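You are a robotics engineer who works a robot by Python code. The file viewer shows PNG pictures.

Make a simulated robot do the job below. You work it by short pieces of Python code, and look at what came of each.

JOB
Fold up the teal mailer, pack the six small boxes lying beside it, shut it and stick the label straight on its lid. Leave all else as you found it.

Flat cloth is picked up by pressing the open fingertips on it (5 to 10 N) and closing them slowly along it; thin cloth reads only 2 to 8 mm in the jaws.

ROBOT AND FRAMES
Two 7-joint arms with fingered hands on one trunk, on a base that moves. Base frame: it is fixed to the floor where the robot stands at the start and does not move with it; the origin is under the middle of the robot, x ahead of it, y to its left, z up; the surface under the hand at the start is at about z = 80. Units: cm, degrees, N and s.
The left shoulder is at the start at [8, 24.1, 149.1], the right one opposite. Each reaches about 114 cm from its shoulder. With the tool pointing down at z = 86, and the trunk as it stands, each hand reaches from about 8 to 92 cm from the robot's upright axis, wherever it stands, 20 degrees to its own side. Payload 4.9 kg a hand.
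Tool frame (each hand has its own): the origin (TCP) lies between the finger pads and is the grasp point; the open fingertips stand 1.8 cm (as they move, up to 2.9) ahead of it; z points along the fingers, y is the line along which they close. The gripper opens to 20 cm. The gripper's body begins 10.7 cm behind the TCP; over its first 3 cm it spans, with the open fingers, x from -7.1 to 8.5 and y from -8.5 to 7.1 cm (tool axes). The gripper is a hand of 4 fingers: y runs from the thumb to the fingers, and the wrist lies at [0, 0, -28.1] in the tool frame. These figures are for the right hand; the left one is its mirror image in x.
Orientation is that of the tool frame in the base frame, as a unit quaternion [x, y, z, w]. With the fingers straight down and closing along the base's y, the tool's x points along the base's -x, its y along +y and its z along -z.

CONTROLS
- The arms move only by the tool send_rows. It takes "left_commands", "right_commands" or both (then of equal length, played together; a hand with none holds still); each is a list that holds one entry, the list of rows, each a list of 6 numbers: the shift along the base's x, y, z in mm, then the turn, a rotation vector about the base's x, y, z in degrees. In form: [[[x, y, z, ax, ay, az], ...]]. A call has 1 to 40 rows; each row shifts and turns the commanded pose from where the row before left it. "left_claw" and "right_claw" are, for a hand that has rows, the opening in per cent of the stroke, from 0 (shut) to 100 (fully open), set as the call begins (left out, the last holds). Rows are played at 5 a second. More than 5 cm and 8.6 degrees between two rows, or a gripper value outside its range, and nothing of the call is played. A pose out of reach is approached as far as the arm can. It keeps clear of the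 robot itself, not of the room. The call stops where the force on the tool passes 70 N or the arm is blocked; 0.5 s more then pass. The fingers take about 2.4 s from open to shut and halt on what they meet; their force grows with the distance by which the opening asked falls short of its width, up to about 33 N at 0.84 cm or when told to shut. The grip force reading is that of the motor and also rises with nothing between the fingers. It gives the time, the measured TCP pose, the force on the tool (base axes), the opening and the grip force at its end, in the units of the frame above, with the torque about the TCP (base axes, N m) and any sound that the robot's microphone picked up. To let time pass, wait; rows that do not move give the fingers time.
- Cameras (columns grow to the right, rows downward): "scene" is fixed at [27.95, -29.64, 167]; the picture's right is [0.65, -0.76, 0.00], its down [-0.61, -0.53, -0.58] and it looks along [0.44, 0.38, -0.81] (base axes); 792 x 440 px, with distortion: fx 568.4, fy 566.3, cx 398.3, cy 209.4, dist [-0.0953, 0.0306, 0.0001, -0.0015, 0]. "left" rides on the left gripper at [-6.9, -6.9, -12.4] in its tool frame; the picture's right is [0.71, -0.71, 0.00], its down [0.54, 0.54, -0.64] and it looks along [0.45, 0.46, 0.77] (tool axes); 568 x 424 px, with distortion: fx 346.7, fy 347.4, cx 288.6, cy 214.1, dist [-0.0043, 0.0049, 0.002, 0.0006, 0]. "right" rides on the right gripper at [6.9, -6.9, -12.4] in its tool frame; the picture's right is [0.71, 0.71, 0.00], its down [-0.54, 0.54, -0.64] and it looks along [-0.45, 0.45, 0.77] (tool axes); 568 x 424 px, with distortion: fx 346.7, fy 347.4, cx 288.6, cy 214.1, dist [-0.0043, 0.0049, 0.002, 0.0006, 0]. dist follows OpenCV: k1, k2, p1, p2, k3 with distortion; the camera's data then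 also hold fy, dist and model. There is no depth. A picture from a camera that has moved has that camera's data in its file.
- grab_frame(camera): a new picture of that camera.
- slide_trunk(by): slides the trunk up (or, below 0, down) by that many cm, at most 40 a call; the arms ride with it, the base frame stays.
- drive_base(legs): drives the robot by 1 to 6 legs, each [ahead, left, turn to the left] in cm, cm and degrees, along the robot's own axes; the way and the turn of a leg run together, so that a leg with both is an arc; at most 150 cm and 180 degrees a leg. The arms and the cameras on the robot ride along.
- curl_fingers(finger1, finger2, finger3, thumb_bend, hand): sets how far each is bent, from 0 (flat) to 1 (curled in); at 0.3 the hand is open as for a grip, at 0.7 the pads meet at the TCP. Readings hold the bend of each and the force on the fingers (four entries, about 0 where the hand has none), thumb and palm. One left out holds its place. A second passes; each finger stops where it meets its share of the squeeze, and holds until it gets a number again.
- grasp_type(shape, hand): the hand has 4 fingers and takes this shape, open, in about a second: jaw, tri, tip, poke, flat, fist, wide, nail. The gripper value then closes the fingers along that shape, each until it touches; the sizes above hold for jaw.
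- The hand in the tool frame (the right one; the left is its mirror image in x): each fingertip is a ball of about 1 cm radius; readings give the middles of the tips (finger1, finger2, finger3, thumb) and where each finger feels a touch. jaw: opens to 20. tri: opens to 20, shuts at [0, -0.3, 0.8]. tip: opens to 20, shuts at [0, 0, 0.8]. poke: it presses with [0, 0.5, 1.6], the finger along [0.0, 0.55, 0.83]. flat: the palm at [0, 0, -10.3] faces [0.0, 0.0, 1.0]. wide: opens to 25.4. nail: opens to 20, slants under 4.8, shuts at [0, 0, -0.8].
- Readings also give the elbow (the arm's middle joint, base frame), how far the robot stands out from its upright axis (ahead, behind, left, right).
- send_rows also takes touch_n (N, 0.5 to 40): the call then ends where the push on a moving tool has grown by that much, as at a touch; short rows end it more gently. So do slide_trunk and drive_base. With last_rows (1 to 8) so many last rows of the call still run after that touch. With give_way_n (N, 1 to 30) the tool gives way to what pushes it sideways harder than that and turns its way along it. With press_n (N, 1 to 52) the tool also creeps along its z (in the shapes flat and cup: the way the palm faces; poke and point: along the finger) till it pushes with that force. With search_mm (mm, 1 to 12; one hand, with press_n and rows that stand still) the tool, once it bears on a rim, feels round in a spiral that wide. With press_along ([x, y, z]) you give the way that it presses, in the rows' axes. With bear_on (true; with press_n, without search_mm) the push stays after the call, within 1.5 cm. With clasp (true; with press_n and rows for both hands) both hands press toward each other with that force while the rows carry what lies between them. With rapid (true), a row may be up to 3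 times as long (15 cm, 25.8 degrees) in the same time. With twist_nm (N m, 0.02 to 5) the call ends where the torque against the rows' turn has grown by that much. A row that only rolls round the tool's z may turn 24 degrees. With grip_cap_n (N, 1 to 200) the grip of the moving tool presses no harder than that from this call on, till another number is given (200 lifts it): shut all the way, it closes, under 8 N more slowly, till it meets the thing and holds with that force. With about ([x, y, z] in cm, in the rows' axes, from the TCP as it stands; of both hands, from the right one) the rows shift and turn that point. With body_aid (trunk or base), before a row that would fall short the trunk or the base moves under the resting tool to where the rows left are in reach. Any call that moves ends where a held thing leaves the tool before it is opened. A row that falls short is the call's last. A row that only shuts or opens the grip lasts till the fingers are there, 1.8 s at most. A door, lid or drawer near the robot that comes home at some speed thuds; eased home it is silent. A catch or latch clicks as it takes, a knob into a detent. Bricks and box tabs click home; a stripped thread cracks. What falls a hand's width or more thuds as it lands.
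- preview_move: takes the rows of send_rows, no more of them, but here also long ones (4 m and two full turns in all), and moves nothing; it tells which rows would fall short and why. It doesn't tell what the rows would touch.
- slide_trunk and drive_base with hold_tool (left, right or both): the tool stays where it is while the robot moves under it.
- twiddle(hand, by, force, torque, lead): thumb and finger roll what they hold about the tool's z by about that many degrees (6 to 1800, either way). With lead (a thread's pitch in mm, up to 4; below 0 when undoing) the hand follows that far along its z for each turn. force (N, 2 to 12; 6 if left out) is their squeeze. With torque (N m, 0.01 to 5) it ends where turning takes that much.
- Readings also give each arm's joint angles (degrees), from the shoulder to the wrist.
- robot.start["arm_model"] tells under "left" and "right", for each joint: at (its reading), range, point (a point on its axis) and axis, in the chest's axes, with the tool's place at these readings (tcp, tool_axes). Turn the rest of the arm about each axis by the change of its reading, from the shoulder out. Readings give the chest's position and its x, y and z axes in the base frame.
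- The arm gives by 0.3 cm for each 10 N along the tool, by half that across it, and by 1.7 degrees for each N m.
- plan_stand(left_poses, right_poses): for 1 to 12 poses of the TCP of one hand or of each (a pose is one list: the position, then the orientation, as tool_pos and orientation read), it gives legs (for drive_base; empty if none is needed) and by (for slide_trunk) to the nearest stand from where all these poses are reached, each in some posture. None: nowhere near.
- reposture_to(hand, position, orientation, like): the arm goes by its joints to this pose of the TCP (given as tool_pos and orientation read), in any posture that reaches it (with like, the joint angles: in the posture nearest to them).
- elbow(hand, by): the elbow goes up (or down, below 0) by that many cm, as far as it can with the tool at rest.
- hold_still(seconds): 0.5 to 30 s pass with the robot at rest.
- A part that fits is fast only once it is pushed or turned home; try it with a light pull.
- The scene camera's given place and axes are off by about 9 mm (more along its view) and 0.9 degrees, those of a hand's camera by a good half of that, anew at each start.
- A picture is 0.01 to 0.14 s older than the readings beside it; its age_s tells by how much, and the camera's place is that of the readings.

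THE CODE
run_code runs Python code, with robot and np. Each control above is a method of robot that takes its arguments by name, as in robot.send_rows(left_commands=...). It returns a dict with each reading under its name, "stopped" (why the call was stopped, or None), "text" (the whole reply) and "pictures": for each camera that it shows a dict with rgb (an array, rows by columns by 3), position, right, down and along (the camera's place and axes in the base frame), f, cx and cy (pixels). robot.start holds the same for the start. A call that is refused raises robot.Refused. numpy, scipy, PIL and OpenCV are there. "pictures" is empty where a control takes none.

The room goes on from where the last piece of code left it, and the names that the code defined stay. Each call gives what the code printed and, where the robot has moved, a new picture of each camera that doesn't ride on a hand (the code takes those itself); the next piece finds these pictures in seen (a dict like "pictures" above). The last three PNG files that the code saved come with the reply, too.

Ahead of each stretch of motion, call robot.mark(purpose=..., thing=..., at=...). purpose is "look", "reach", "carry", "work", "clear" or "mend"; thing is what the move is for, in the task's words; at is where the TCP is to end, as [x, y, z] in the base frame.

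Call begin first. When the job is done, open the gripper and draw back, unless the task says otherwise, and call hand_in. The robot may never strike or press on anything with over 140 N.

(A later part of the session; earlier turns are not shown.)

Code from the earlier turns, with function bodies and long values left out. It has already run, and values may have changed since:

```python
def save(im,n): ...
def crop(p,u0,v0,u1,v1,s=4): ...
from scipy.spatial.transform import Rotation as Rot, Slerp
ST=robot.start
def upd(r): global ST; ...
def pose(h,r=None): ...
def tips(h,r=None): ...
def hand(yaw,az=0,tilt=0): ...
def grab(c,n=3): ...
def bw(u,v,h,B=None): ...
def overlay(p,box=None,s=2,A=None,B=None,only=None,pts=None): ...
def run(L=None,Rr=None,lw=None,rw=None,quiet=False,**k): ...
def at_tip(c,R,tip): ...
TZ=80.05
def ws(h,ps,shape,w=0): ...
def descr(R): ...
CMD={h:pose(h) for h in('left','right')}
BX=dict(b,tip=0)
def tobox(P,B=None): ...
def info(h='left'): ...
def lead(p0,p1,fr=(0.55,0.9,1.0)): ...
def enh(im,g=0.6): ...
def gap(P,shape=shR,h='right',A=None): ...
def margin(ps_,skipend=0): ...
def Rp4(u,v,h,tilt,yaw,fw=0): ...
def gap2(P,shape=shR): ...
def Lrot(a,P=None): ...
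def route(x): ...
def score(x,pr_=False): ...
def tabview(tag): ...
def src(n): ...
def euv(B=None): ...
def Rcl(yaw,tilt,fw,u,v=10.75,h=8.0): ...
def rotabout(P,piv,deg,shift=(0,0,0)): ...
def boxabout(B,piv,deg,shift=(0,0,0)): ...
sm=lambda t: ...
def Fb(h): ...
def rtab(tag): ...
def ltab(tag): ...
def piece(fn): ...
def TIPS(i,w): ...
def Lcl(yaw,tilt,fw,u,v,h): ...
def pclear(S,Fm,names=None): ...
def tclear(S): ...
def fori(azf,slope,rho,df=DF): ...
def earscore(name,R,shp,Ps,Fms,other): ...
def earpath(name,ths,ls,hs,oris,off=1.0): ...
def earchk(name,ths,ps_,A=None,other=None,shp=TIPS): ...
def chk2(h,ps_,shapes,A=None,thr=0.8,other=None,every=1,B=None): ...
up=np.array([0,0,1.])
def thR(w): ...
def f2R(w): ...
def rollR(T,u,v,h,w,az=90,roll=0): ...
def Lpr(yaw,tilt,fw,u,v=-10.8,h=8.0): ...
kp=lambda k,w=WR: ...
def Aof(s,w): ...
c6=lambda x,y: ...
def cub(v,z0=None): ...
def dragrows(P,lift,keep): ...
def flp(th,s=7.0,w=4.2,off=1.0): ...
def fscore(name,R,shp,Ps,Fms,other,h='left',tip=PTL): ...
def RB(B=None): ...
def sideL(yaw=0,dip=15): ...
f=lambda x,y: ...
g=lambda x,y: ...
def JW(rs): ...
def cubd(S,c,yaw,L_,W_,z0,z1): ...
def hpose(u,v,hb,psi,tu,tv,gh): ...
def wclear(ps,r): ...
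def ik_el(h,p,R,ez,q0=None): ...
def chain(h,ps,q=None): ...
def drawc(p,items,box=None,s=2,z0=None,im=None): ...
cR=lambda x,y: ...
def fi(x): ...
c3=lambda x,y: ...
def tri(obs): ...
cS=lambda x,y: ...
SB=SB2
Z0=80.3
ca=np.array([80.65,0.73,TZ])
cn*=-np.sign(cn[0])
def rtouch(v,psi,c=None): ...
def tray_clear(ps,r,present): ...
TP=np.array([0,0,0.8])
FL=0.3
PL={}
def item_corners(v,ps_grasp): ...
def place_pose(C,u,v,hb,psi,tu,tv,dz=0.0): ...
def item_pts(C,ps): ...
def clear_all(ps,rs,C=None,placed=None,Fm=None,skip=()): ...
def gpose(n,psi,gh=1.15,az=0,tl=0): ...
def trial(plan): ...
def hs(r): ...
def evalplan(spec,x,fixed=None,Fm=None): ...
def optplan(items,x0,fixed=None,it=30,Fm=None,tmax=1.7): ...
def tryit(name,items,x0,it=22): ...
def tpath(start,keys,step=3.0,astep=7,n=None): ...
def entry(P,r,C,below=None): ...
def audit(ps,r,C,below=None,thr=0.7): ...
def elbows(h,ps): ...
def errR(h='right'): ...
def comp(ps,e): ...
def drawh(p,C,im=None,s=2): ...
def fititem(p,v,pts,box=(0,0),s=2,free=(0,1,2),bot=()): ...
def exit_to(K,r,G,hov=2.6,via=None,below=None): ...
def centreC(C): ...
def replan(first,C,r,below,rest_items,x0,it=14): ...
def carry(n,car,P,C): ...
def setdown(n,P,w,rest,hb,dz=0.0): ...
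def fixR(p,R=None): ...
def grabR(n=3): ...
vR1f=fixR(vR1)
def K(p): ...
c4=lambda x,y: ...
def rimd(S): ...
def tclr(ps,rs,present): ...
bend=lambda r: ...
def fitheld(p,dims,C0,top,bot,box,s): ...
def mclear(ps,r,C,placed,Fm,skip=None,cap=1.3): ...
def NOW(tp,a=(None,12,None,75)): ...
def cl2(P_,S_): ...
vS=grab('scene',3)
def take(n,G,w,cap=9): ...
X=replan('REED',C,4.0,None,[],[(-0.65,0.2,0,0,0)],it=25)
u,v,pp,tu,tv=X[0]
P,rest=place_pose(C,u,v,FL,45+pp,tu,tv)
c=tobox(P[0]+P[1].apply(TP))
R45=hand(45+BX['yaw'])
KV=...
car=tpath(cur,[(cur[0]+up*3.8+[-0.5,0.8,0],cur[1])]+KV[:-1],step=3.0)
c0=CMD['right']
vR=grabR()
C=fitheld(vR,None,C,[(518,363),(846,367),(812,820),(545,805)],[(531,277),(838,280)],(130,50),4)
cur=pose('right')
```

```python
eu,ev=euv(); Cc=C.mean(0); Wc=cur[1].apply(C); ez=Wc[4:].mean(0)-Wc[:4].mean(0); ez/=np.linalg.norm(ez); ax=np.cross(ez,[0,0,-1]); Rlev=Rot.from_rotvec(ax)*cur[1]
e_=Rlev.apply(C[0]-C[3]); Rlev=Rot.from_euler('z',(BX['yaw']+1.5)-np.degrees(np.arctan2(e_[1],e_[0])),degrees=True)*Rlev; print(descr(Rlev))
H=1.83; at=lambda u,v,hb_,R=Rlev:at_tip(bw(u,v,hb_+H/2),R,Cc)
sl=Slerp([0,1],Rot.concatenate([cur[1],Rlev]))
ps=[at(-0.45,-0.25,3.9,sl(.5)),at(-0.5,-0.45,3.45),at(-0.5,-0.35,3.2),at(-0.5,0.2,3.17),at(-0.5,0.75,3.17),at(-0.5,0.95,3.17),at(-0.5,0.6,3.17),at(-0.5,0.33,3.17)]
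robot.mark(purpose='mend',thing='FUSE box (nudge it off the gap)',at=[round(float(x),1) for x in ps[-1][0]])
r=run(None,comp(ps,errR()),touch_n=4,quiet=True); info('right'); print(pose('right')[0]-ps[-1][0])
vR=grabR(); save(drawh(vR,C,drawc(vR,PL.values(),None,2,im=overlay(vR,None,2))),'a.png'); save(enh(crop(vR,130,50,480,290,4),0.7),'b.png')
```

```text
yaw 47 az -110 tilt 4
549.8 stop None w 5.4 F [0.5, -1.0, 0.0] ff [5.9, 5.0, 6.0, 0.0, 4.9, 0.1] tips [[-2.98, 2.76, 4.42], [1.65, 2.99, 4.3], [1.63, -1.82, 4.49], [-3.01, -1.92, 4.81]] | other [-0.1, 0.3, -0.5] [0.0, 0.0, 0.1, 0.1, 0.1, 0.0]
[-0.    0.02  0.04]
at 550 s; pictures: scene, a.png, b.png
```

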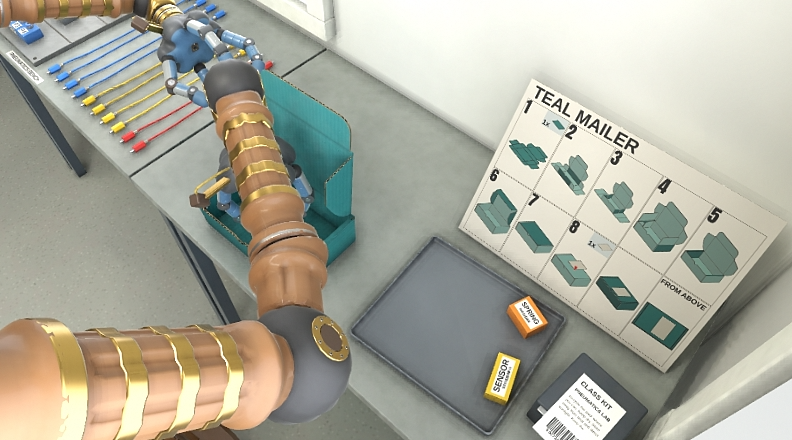

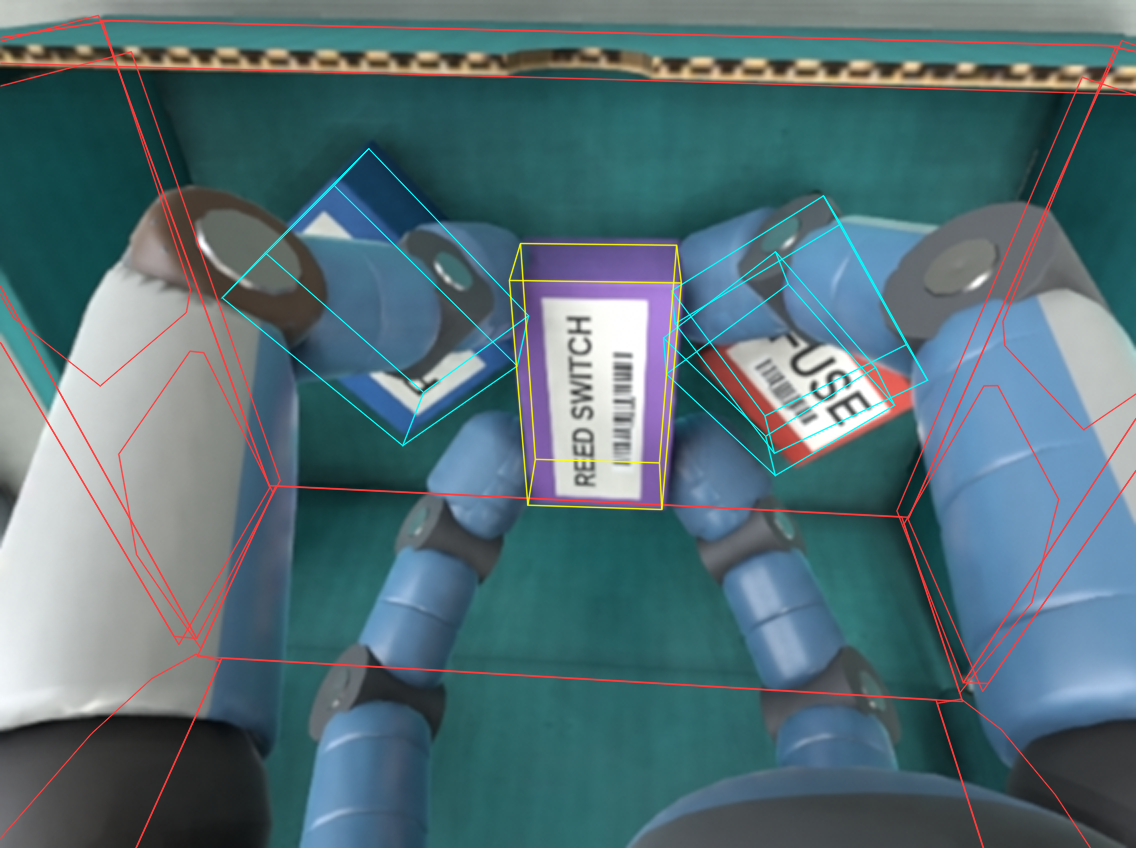

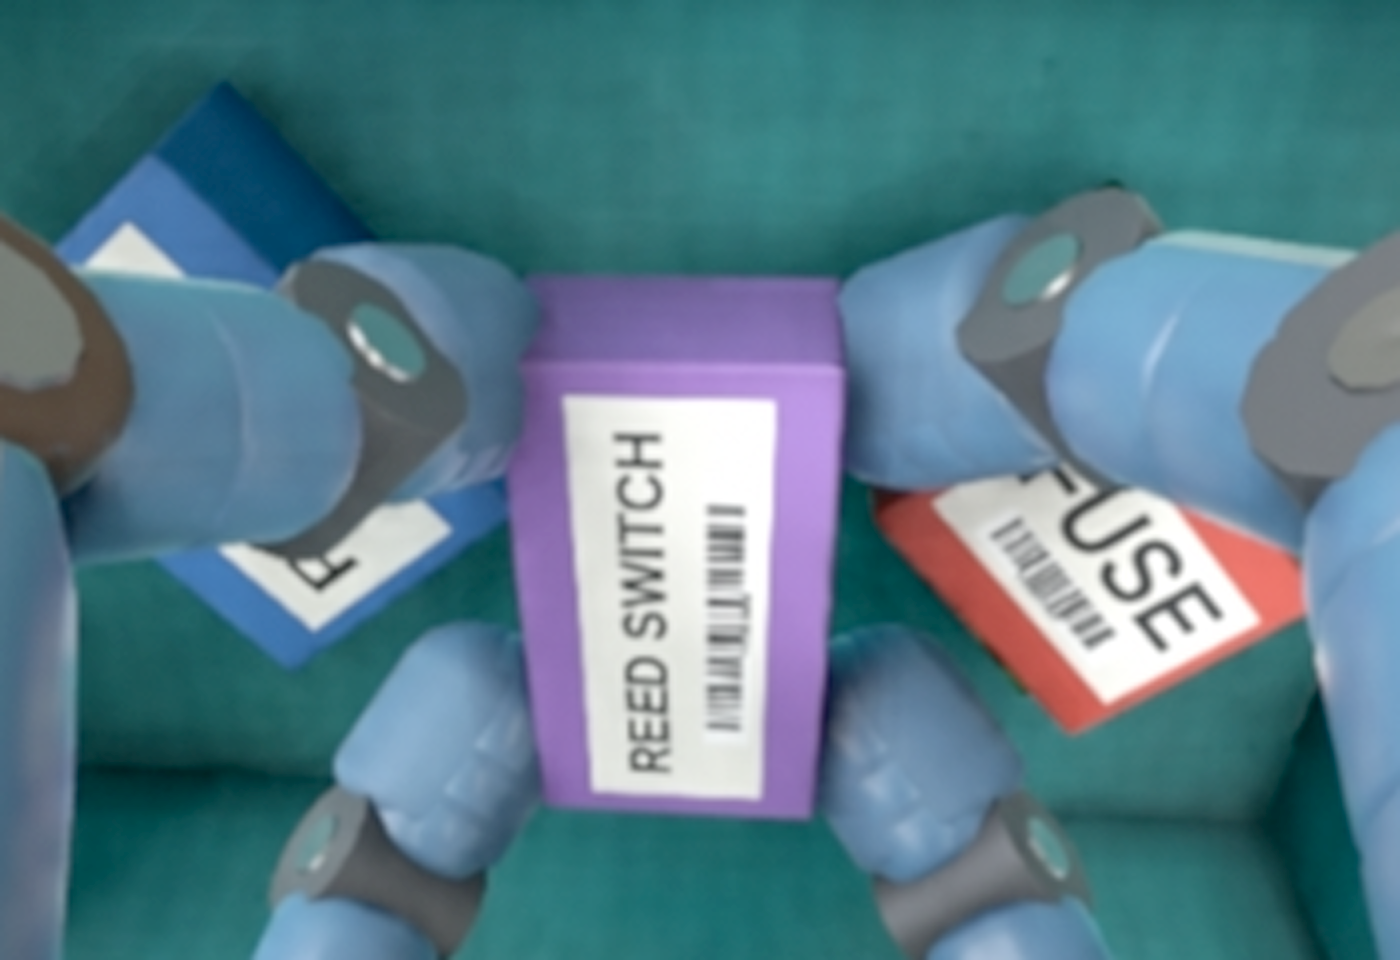

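```python
PL['FUSE']=fititem(vR,PL['FUSE'],[(1074,737),(876,515)],(130,50),4)
ps=[at(-0.5,0.29,h) for h in(2.8,2.3,1.8,1.3,0.8,0.45,0.3)]; P=ps[-1]
robot.mark(purpose='carry',thing='REED SWITCH box',at=[round(float(x),1) for x in P[0]])
r=run(None,comp(ps,errR()),touch_n=2.5,quiet=True); info('right'); cur=pose('right'); Wc=tobox(cur[1].apply(C)+cur[0]); print(Wc[4:].round(2).tolist())
if Wc[4:,2].mean()<0.75:
    robot.mark(purpose='clear',thing='REED SWITCH box',at=[round(float(x),1) for x in P[0]])
    upd(robot.send_rows(right_commands=[[[0]*6]],right_claw=6.0*5)); info('right')
    c_=cur[1].apply(Cc)+cur[0]; PL['REED']=np.r_[c_[:2],BX['yaw']+1.5,6.43,3.55,1.83,TZ+FL]
vR=grabR(); save(drawc(vR,PL.values(),None,2,im=overlay(vR,None,2)),'a.png')
```

```text
[57.4  29.79 43.38  4.5   3.5   1.67 82.15] box [-0.7   5.57  2.1 ] res 0.3
551.7 stop None w 5.48 F [0.5, 0.4, 0.0] ff [5.8, 5.5, 6.8, 0.0, 4.7, 0.0] tips [[-2.97, 2.7, 1.37], [1.62, 2.86, 1.47], [1.66, -1.86, 1.73], [-2.89, -2.02, 1.89]] | other [-0.4, -0.2, 1.0] [0.1, 0.0, 0.0, 0.0, 0.0, 0.0]
[[2.78, 2.08, 0.26], [2.88, -1.41, 0.26], [-3.55, -1.59, 0.29], [-3.65, 1.91, 0.28]]
552.5 stop None w 5.78 F [-0.1, -0.1, 0.1] ff [0.3, 0.2, 0.2, 0.0, 0.2, 0.0] tips [[-3.25, 2.72, 1.55], [1.59, 2.86, 1.48], [1.72, -2.25, 1.81], [-3.28, -2.39, 2.02]] | other [-0.4, -0.3, -0.3] [0.0, 0.0, 0.0, 0.0, 0.1, 0.1]
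at 553 s; pictures: scene, a.png
```

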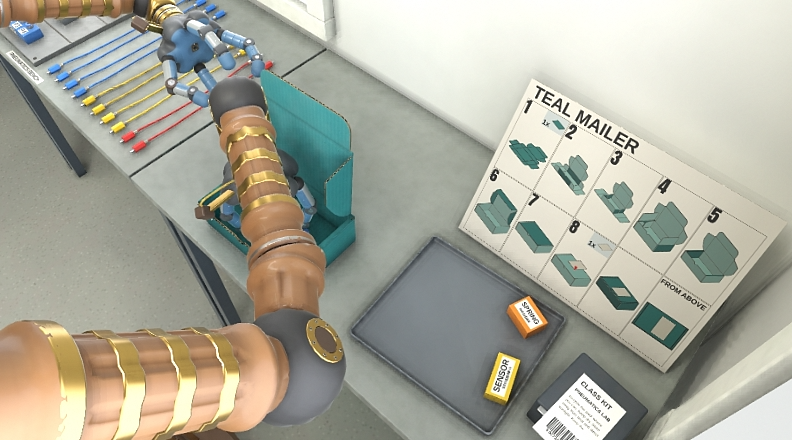

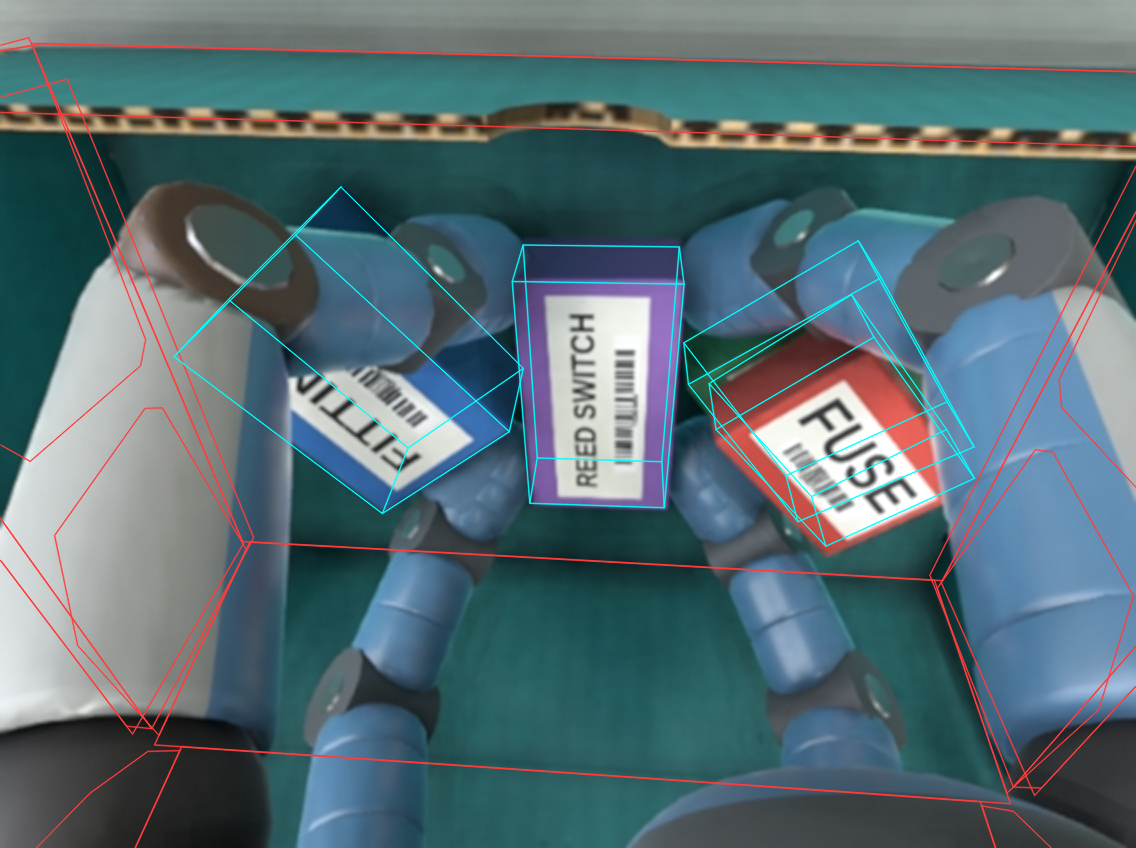

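```python
DISP=(64.9,-35.1,-7,10.6,12.2,TZ,87.4)
def tclr(ps,rs,present):
    S,lab=ws('right',ps,JW(rs)); S[:,3]-=0.12; o={'card':(S[:,:3]-ca)@cn-S[:,3],'rim':rimd(S),'disp':cubd(S,DISP[:2],*DISP[2:]),'floor':np.where(np.array([l.endswith('.2') for l in lab]),S[:,2]-S[:,3]-80.52,9)}
    for m in present: v=SB[m]; o[m]=cubd(S,v[:2],v[2],v[3],v[4],Z0,Z0+v[5]+0.15)
    return {k+':'+lab[d.argmin()]:round(float(d.min()),2) for k,d in o.items() if d.min()<1.0}
def gshift(n,psi,gh,az,tl,sx,sy=0):
    G=gpose(n,psi,gh,az,tl); return (G[0]+hand(psi).apply([sx,sy,0]),G[1])
v=SB['SENSOR']
for tl,sx,gh in((6,1.1,1.66),(7,1.0,1.72),(8,0.9,1.8),(5,1.2,1.58)):
    G=gshift('SENSOR',v[2],gh,v[2]-90,tl,sx); rs=[2.5-sx,4.25,2.5+sx,4.25]
    print(tl,sx,'open',tclr(G,[4.8]*4,['SPRING','SENSOR']),'shut',tclr(G,rs,[]),(G[0]+G[1].apply([[rs[0],0,.8],[0,rs[1],.8],[-rs[2],0,.8]]))[:,2].round(2))
v=SB['SPRING']
for tl,sx,gh in((0,0,1.3),(3,0.6,1.45),(4,0.8,1.5),(5,0.9,1.55)):
    G=gshift('SPRING',v[2],gh,v[2]-90,tl,sx); rs=[2.85-sx,3.5,2.85+sx,3.5]
    print('SPRING',tl,sx,'open',tclr(G,[4.1]*4,['SPRING','SENSOR']),'shut',tclr(G,rs,[]),(G[0]+G[1].apply([[rs[0],0,.8],[0,rs[1],.8],[-rs[2],0,.8]]))[:,2].round(2))
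save(drawc(vS,[np.r_[DISP[:5],7.35,TZ]],(500,320,700,440),5),'a.png'); save(drawc(vR1f,[np.r_[DISP[:5],7.35,TZ]],None,2),'b.png')
```

```text
6 1.1 open {'rim:f3.2': 0.08, 'disp:f3.0': 0.31, 'floor:f1.2': 0.01, 'SENSOR:f4.2': 0.39} shut {'rim:f3.2': 0.17, 'disp:f3.0': 0.77, 'floor:f1.2': 0.36} [81.81 81.96 82.34]
7 1.0 open {'rim:f3.2': 0.23, 'disp:f3.1': 0.34, 'floor:f1.2': -0.01, 'SENSOR:f2.2': 0.39} shut {'rim:f3.2': 0.26, 'disp:f3.0': 0.88, 'floor:f1.2': 0.39} [81.84 82.02 82.45]
8 0.9 open {'rim:f3.2': 0.41, 'disp:f3.1': 0.34, 'floor:f1.2': -0.02, 'SENSOR:f2.2': 0.39} shut {'rim:f3.2': 0.37, 'floor:f1.2': 0.43} [81.88 82.1  82.57]
5 1.2 open {'rim:f3.2': -0.08, 'disp:f3.0': 0.18, 'floor:f1.2': 0.01, 'SENSOR:f4.2': 0.39} shut {'rim:f3.2': 0.06, 'disp:f3.0': 0.67, 'floor:f1.2': 0.32} [81.77 81.88 82.2 ]
SPRING 0 0 open {'rim:f3.2': -0.78, 'floor:f1.2': 0.15, 'SPRING:f2.2': 0.43} shut {'rim:f3.2': -0.21, 'floor:f1.2': 0.15} [81.6 81.6 81.6]
SPRING 3 0.6 open {'rim:f3.2': -0.4, 'floor:f1.2': 0.09, 'SPRING:f4.2': 0.43} shut {'rim:f3.2': -0.08, 'floor:f1.2': 0.18} [81.63 81.75 81.93]
SPRING 4 0.8 open {'rim:f3.2': -0.23, 'floor:f1.2': 0.06, 'SPRING:f3.2': 0.27} shut {'rim:f3.2': 0.0, 'floor:f1.2': 0.21} [81.66 81.8  82.05]
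SPRING 5 0.9 open {'rim:f3.2': -0.08, 'floor:f1.2': 0.04, 'SPRING:f3.2': 0.17} shut {'rim:f3.2': 0.09, 'floor:f1.2': 0.23} [81.68 81.85 82.18]
at 553 s; pictures: a.png, b.png
```

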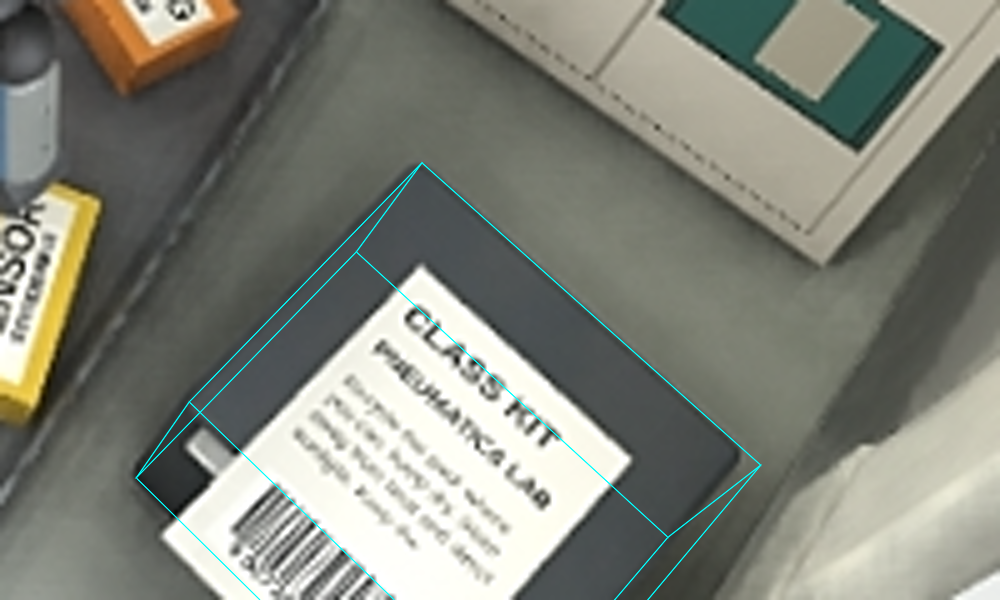

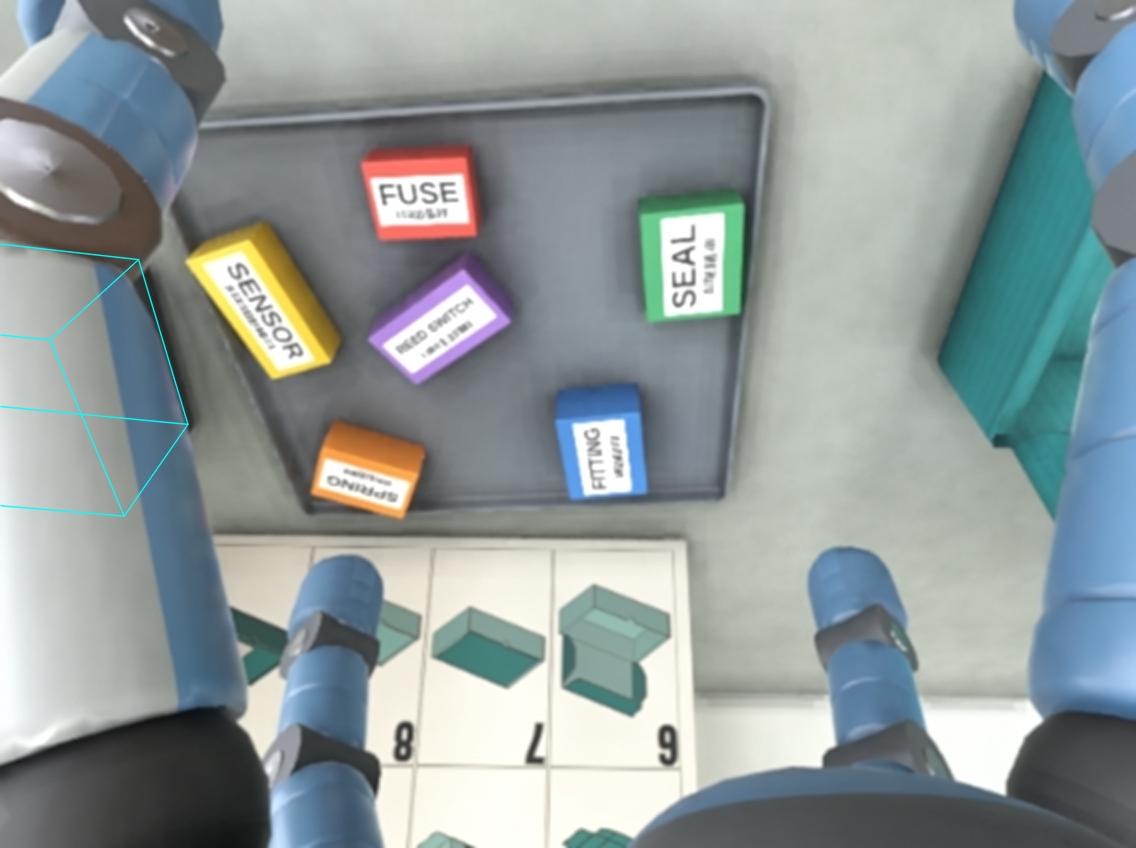

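```python
v=SB['SENSOR']; G=gshift('SENSOR',v[2],1.68,v[2]-90,6.5,1.05); cur=pose('right'); c=tobox(cur[0]+cur[1].apply(TP))
KV=[at_tip(bw(-6,-15,10.2),R45,TP),at_tip(bw(-5.6,-7.5,10.3),R45,TP),at_tip(bw(-1.4,c[1]-1.2,9.0),R45,TP),at_tip(bw(c[0],c[1],6.0),cur[1],TP),at_tip(bw(c[0],c[1],3.6),cur[1],TP),cur]
pre=(G[0]+up*2.8,G[1]); mid=(np.r_[G[0][0]-1.5,G[0][1]+6.5,G[0][2]+5.5],Slerp([0,1],Rot.concatenate([R45,G[1]]))(0.85))
ps=[(cur[0]+up*0.15,cur[1])]+tpath((cur[0]+up*0.15,cur[1]),KV[-2::-1]+[mid,pre],step=3.0); audit([cur]+ps,4.0,None,'REED'); elbows('right',ps+[G]); print(tclr(pre,[4.0]*4,['SENSOR','SPRING']))
assert min(x[2][1] for x in chain('right',ps+[G]))>-35.5
robot.mark(purpose='reach',thing='SENSOR box',at=[round(float(x),1) for x in G[0]])
r=run(None,comp(ps,errR()),quiet=True); info('right'); print(ST['right_elbow'],pose('right')[0]-ps[-1][0])
vR=grabR(); vS=grab('scene',3); save(drawc(vR,[SB['SENSOR'],SB['SPRING'],np.r_[DISP[:5],7.35,TZ]],None,2),'a.png'); save(drawc(vS,PL.values(),(190,150,370,300),6,im=overlay(vS,(190,150,370,300),6)),'b.png')
```

```text
rows 24 tight [(0, 0.21), (0, 0.23), (1, 0.25), (1, 0.32)]
  elbow min y -31.4 q6 -103 ik 0.0
{}
557.7 stop None w 5.81 F [-0.5, -0.9, 0.6] ff [0.2, 0.2, 0.3, 0.0, 0.3, 0.1] tips [[1.7, -41.99, 4.05], [6.02, -44.14, 4.49], [3.68, -48.68, 4.99], [-0.78, -46.43, 4.66]] | other [-0.7, 0.3, 0.7] [0.0, 0.0, 0.1, 0.1, 0.0, 0.0]
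[21.16, -30.87, 116.92] [ 0.09  0.01 -0.26]
at 558 s; pictures: scene, a.png, b.png
```

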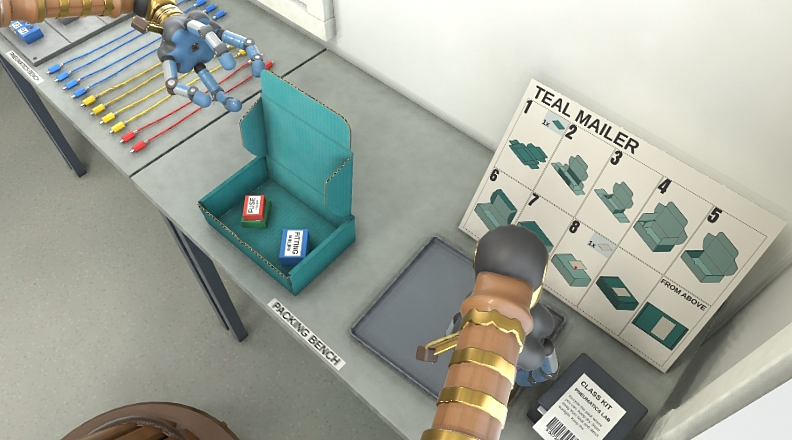

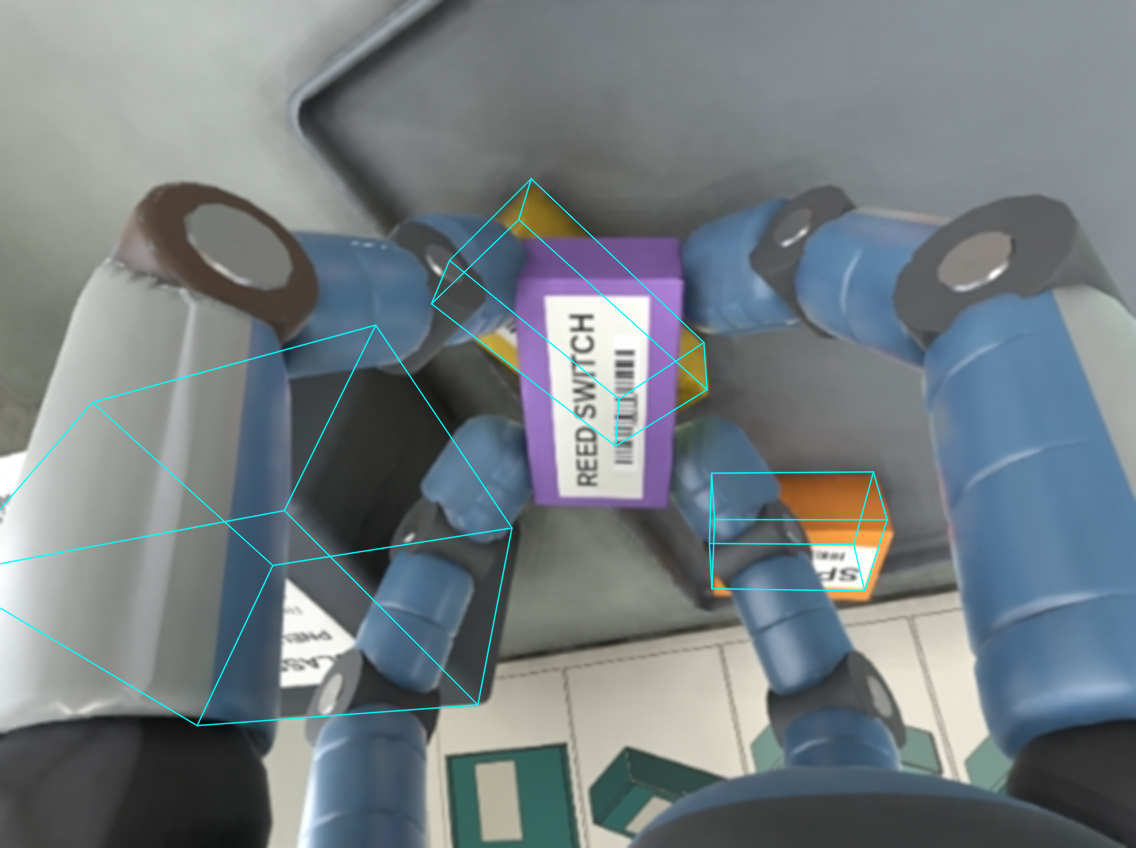

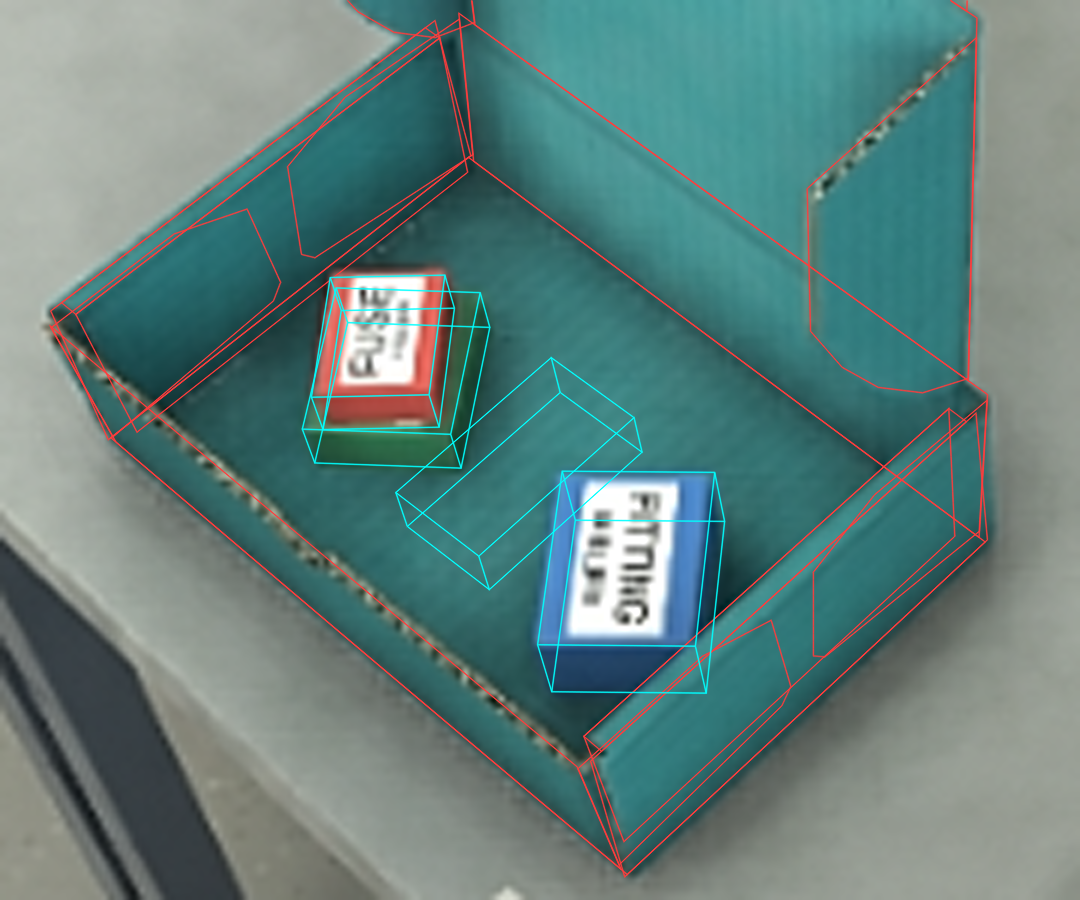

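```python
PR_=PL.pop('REED')
robot.mark(purpose='mend',thing='REED SWITCH box (came out with the hand)',at=[round(float(x),1) for x in P[0]])
upd(robot.send_rows(right_commands=[[[0]*6]*4],right_claw=0,grip_cap_n=7)); info('right'); print(ST['right_fingertips'],ST.get('right_touch'),ST['right_grasp_force'])
vR=grabR(); save(drawh(vR,C),'a.png'); save(enh(crop(vR,130,50,480,290,4),0.7),'b.png')
```

```text
559.0 stop None w 5.18 F [0.5, -0.5, 0.4] ff [5.0, 3.5, 4.1, 0.0, 4.1, 0.0] tips [[1.96, -42.26, 4.18], [5.67, -44.22, 4.57], [3.39, -48.33, 5.01], [-0.43, -46.3, 4.56]] | other [-0.2, -0.6, -0.2] [0.0, 0.0, 0.1, 0.0, 0.0, 0.0]
[[3.15, 0.21, 0.7], [0.13, 3.15, 0.67], [-3.13, -0.26, 0.63], [-0.01, -3.29, 0.71]] [[2.73, -0.33, 0.67], [-0.31, 2.73, 0.79], [-2.63, 0.22, 0.59], [0.37, -2.86, 0.72]] 7.1
at 559 s; pictures: scene, a.png, b.png
```

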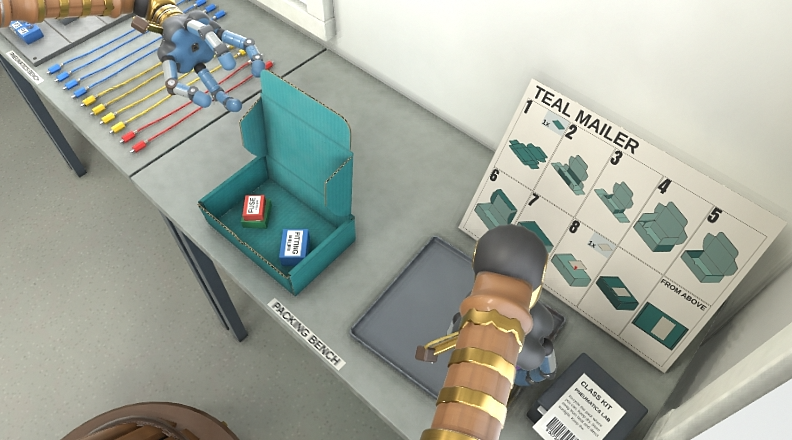

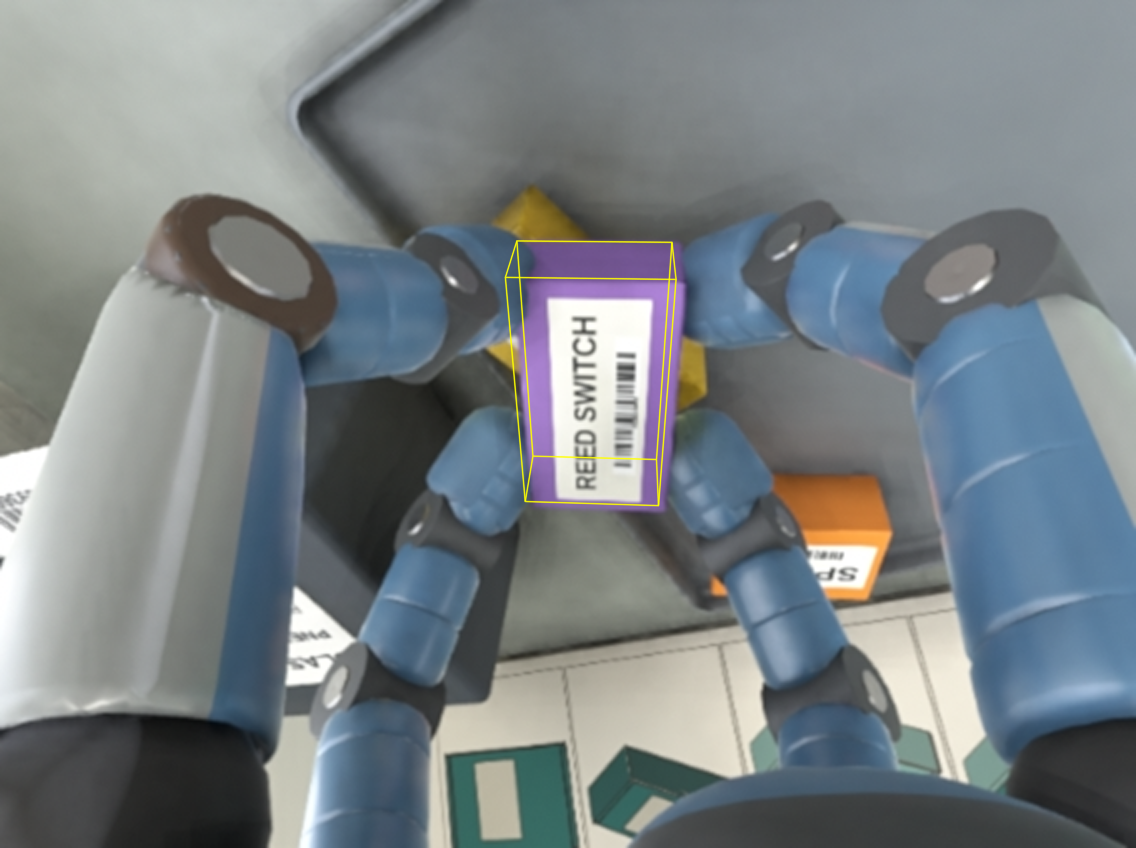

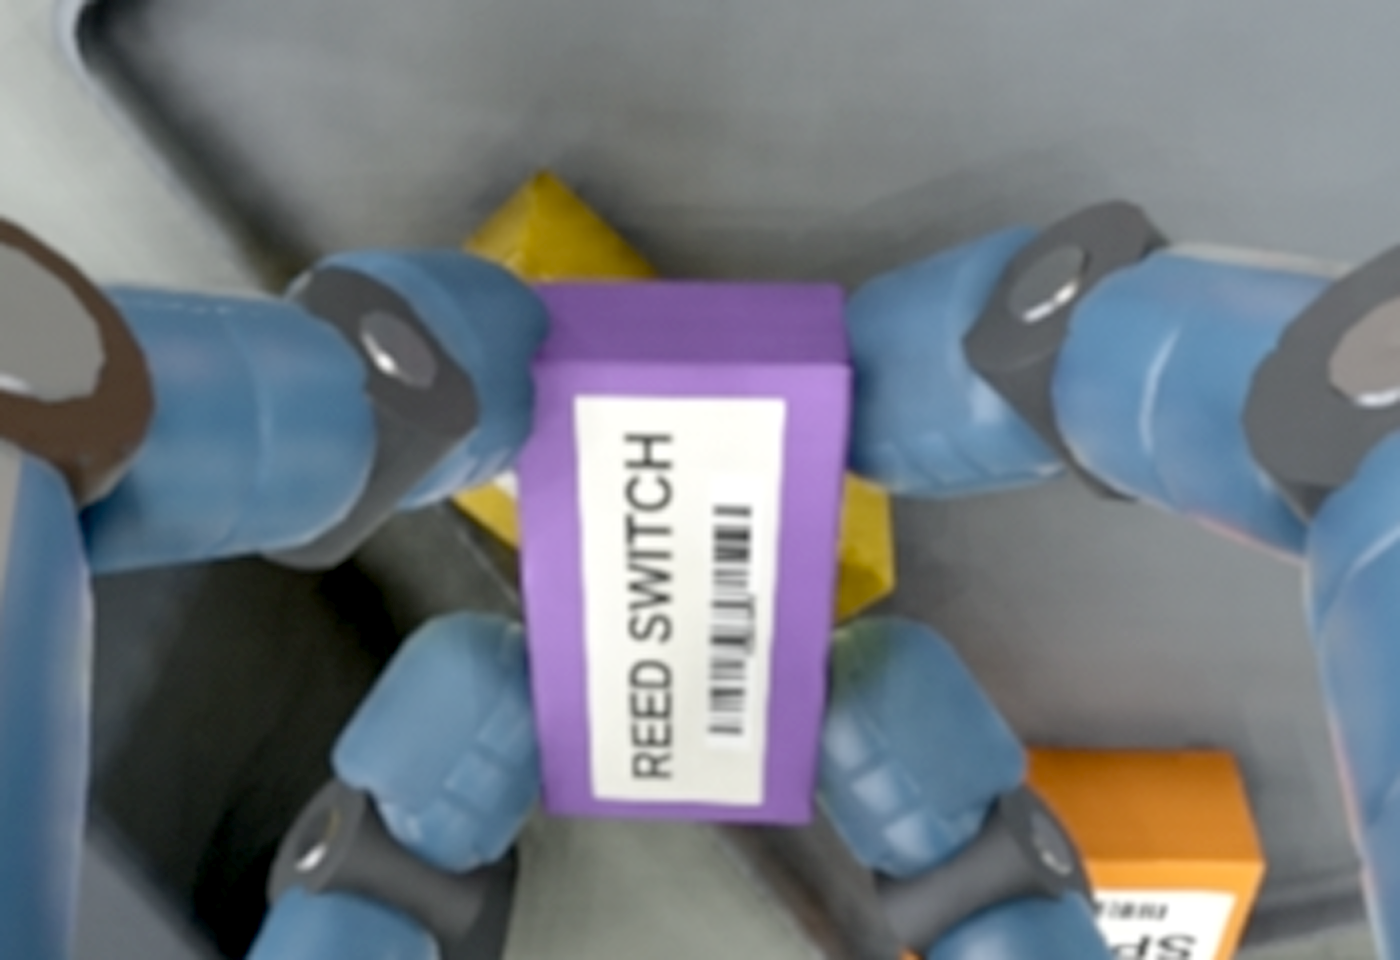

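```python
C=fitheld(vR,None,C,[(528,362),(852,365),(808,823),(547,812)],[(843,284)],(130,50),4); Cc=C.mean(0)
Wc=R45.apply(C); ez=Wc[4:].mean(0)-Wc[:4].mean(0); ez/=np.linalg.norm(ez); Rlev=Rot.from_rotvec(np.cross(ez,[0,0,-1]))*R45
e_=Rlev.apply(C[0]-C[3]); Rlev=Rot.from_euler('z',(BX['yaw']+1.5)-np.degrees(np.arctan2(e_[1],e_[0])),degrees=True)*Rlev; print(descr(Rlev))
at=lambda u,v,hb_:at_tip(bw(u,v,hb_+H/2),Rlev,Cc); P=at(-0.5,0.29,0.3)
cur=pose('right'); car=tpath(cur,[(cur[0]+up*3+[-0.8,3.5,0],cur[1]),KV[0],KV[1],at(-1.3,-0.8,7.8),at(-0.5,0.29,5.6),at(-0.5,0.29,4.5)],step=3.0); audit([cur]+car,3.3,C); elbows('right',car)
robot.mark(purpose='mend',thing='REED SWITCH box (back into the mailer)',at=[round(float(x),1) for x in P[0]])
run(None,comp(car,errR()),quiet=True); info('right'); print(pose('right')[0]-car[-1][0])
vR=grabR(); save(drawh(vR,C,drawc(vR,PL.values(),None,2,im=overlay(vR,None,2))),'a.png')
```

```text
[2, 3, 0, 1, 7] [0.04 0.28 0.08] [ 0.  -2.4  1. ] 2.5
yaw 48 az -151 tilt 3
  rows 22 tight []
  elbow min y -31.0 q6 -103 ik 0.0
563.7 stop None w 5.16 F [-0.4, -0.2, -1.8] ff [7.2, 5.0, 5.6, 0.0, 6.3, 0.1] tips [[-3.22, 2.39, 6.17], [1.08, 2.41, 5.84], [1.3, -2.22, 5.89], [-3.2, -2.32, 6.15]] | other [-0.1, 0.7, -1.2] [0.1, 0.1, 0.0, 0.0, 0.0, 0.0]
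[-0.1  -0.11  0.11]
at 564 s; pictures: scene, a.png
```

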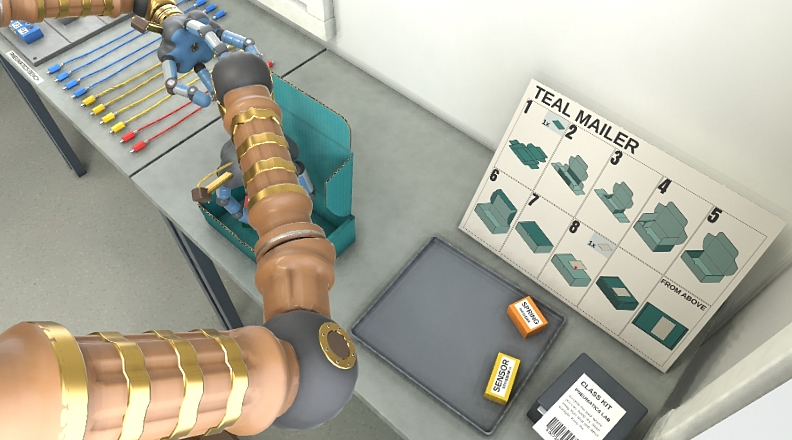

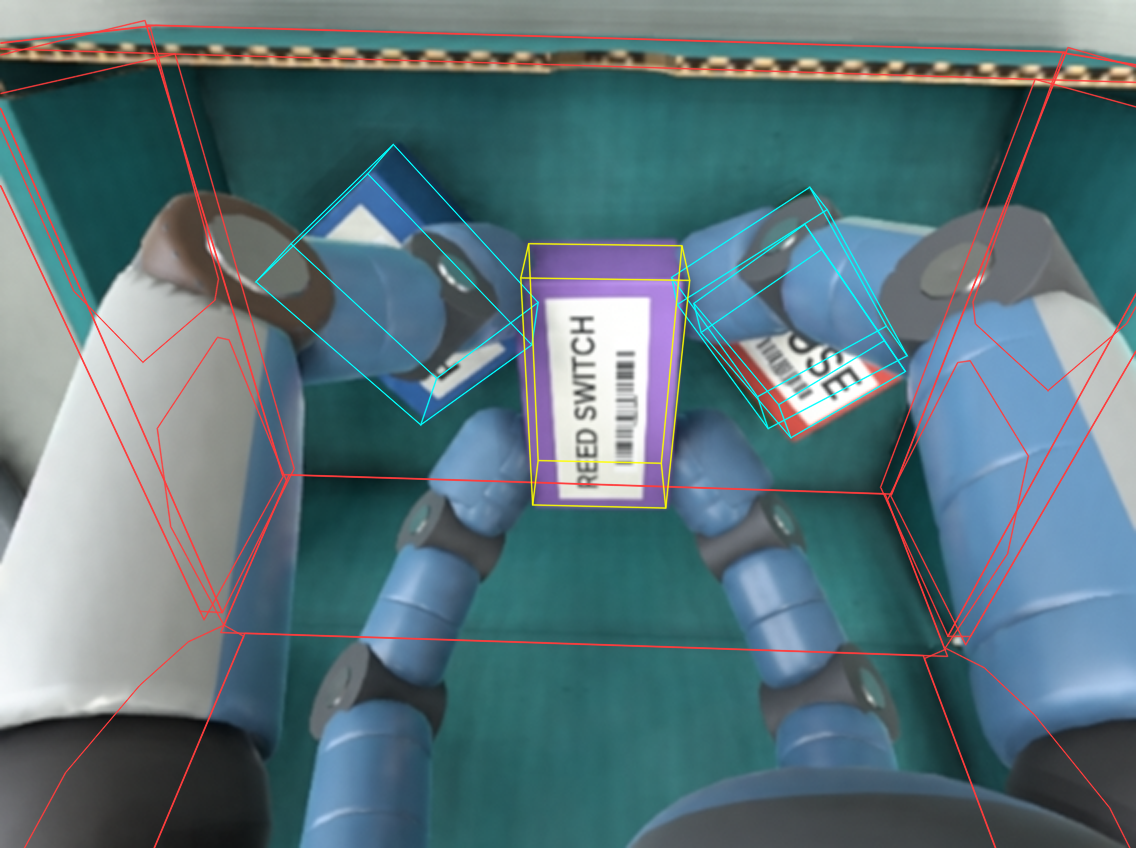

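```python
p=grabR(); im=drawc(p,[v for k,v in PL.items()],s=2); im=drawh(p,C,im)
save(im,'a.png')
ps_=grab('scene'); save(crop(ps_,0,0,792,440,2),'b.png')
print(info('right') if callable(info) else '')
print([tobox(t).round(2) for t in tips('right')])
```

```text
563.7 stop None w 5.16 F [-0.4, -0.2, -1.8] ff [7.2, 5.0, 5.6, 0.0, 6.3, 0.1] tips [[-3.22, 2.39, 6.17], [1.08, 2.41, 5.84], [1.3, -2.22, 5.89], [-3.2, -2.32, 6.15]] | other [-0.1, 0.7, -1.2] [0.1, 0.1, 0.0, 0.0, 0.0, 0.0]
None
[array([-3.22,  2.39,  6.17]), array([1.08, 2.41, 5.84]), array([ 1.3 , -2.22,  5.89]), array([-3.2 , -2.32,  6.15])]
at 564 s; pictures: a.png, b.png
```

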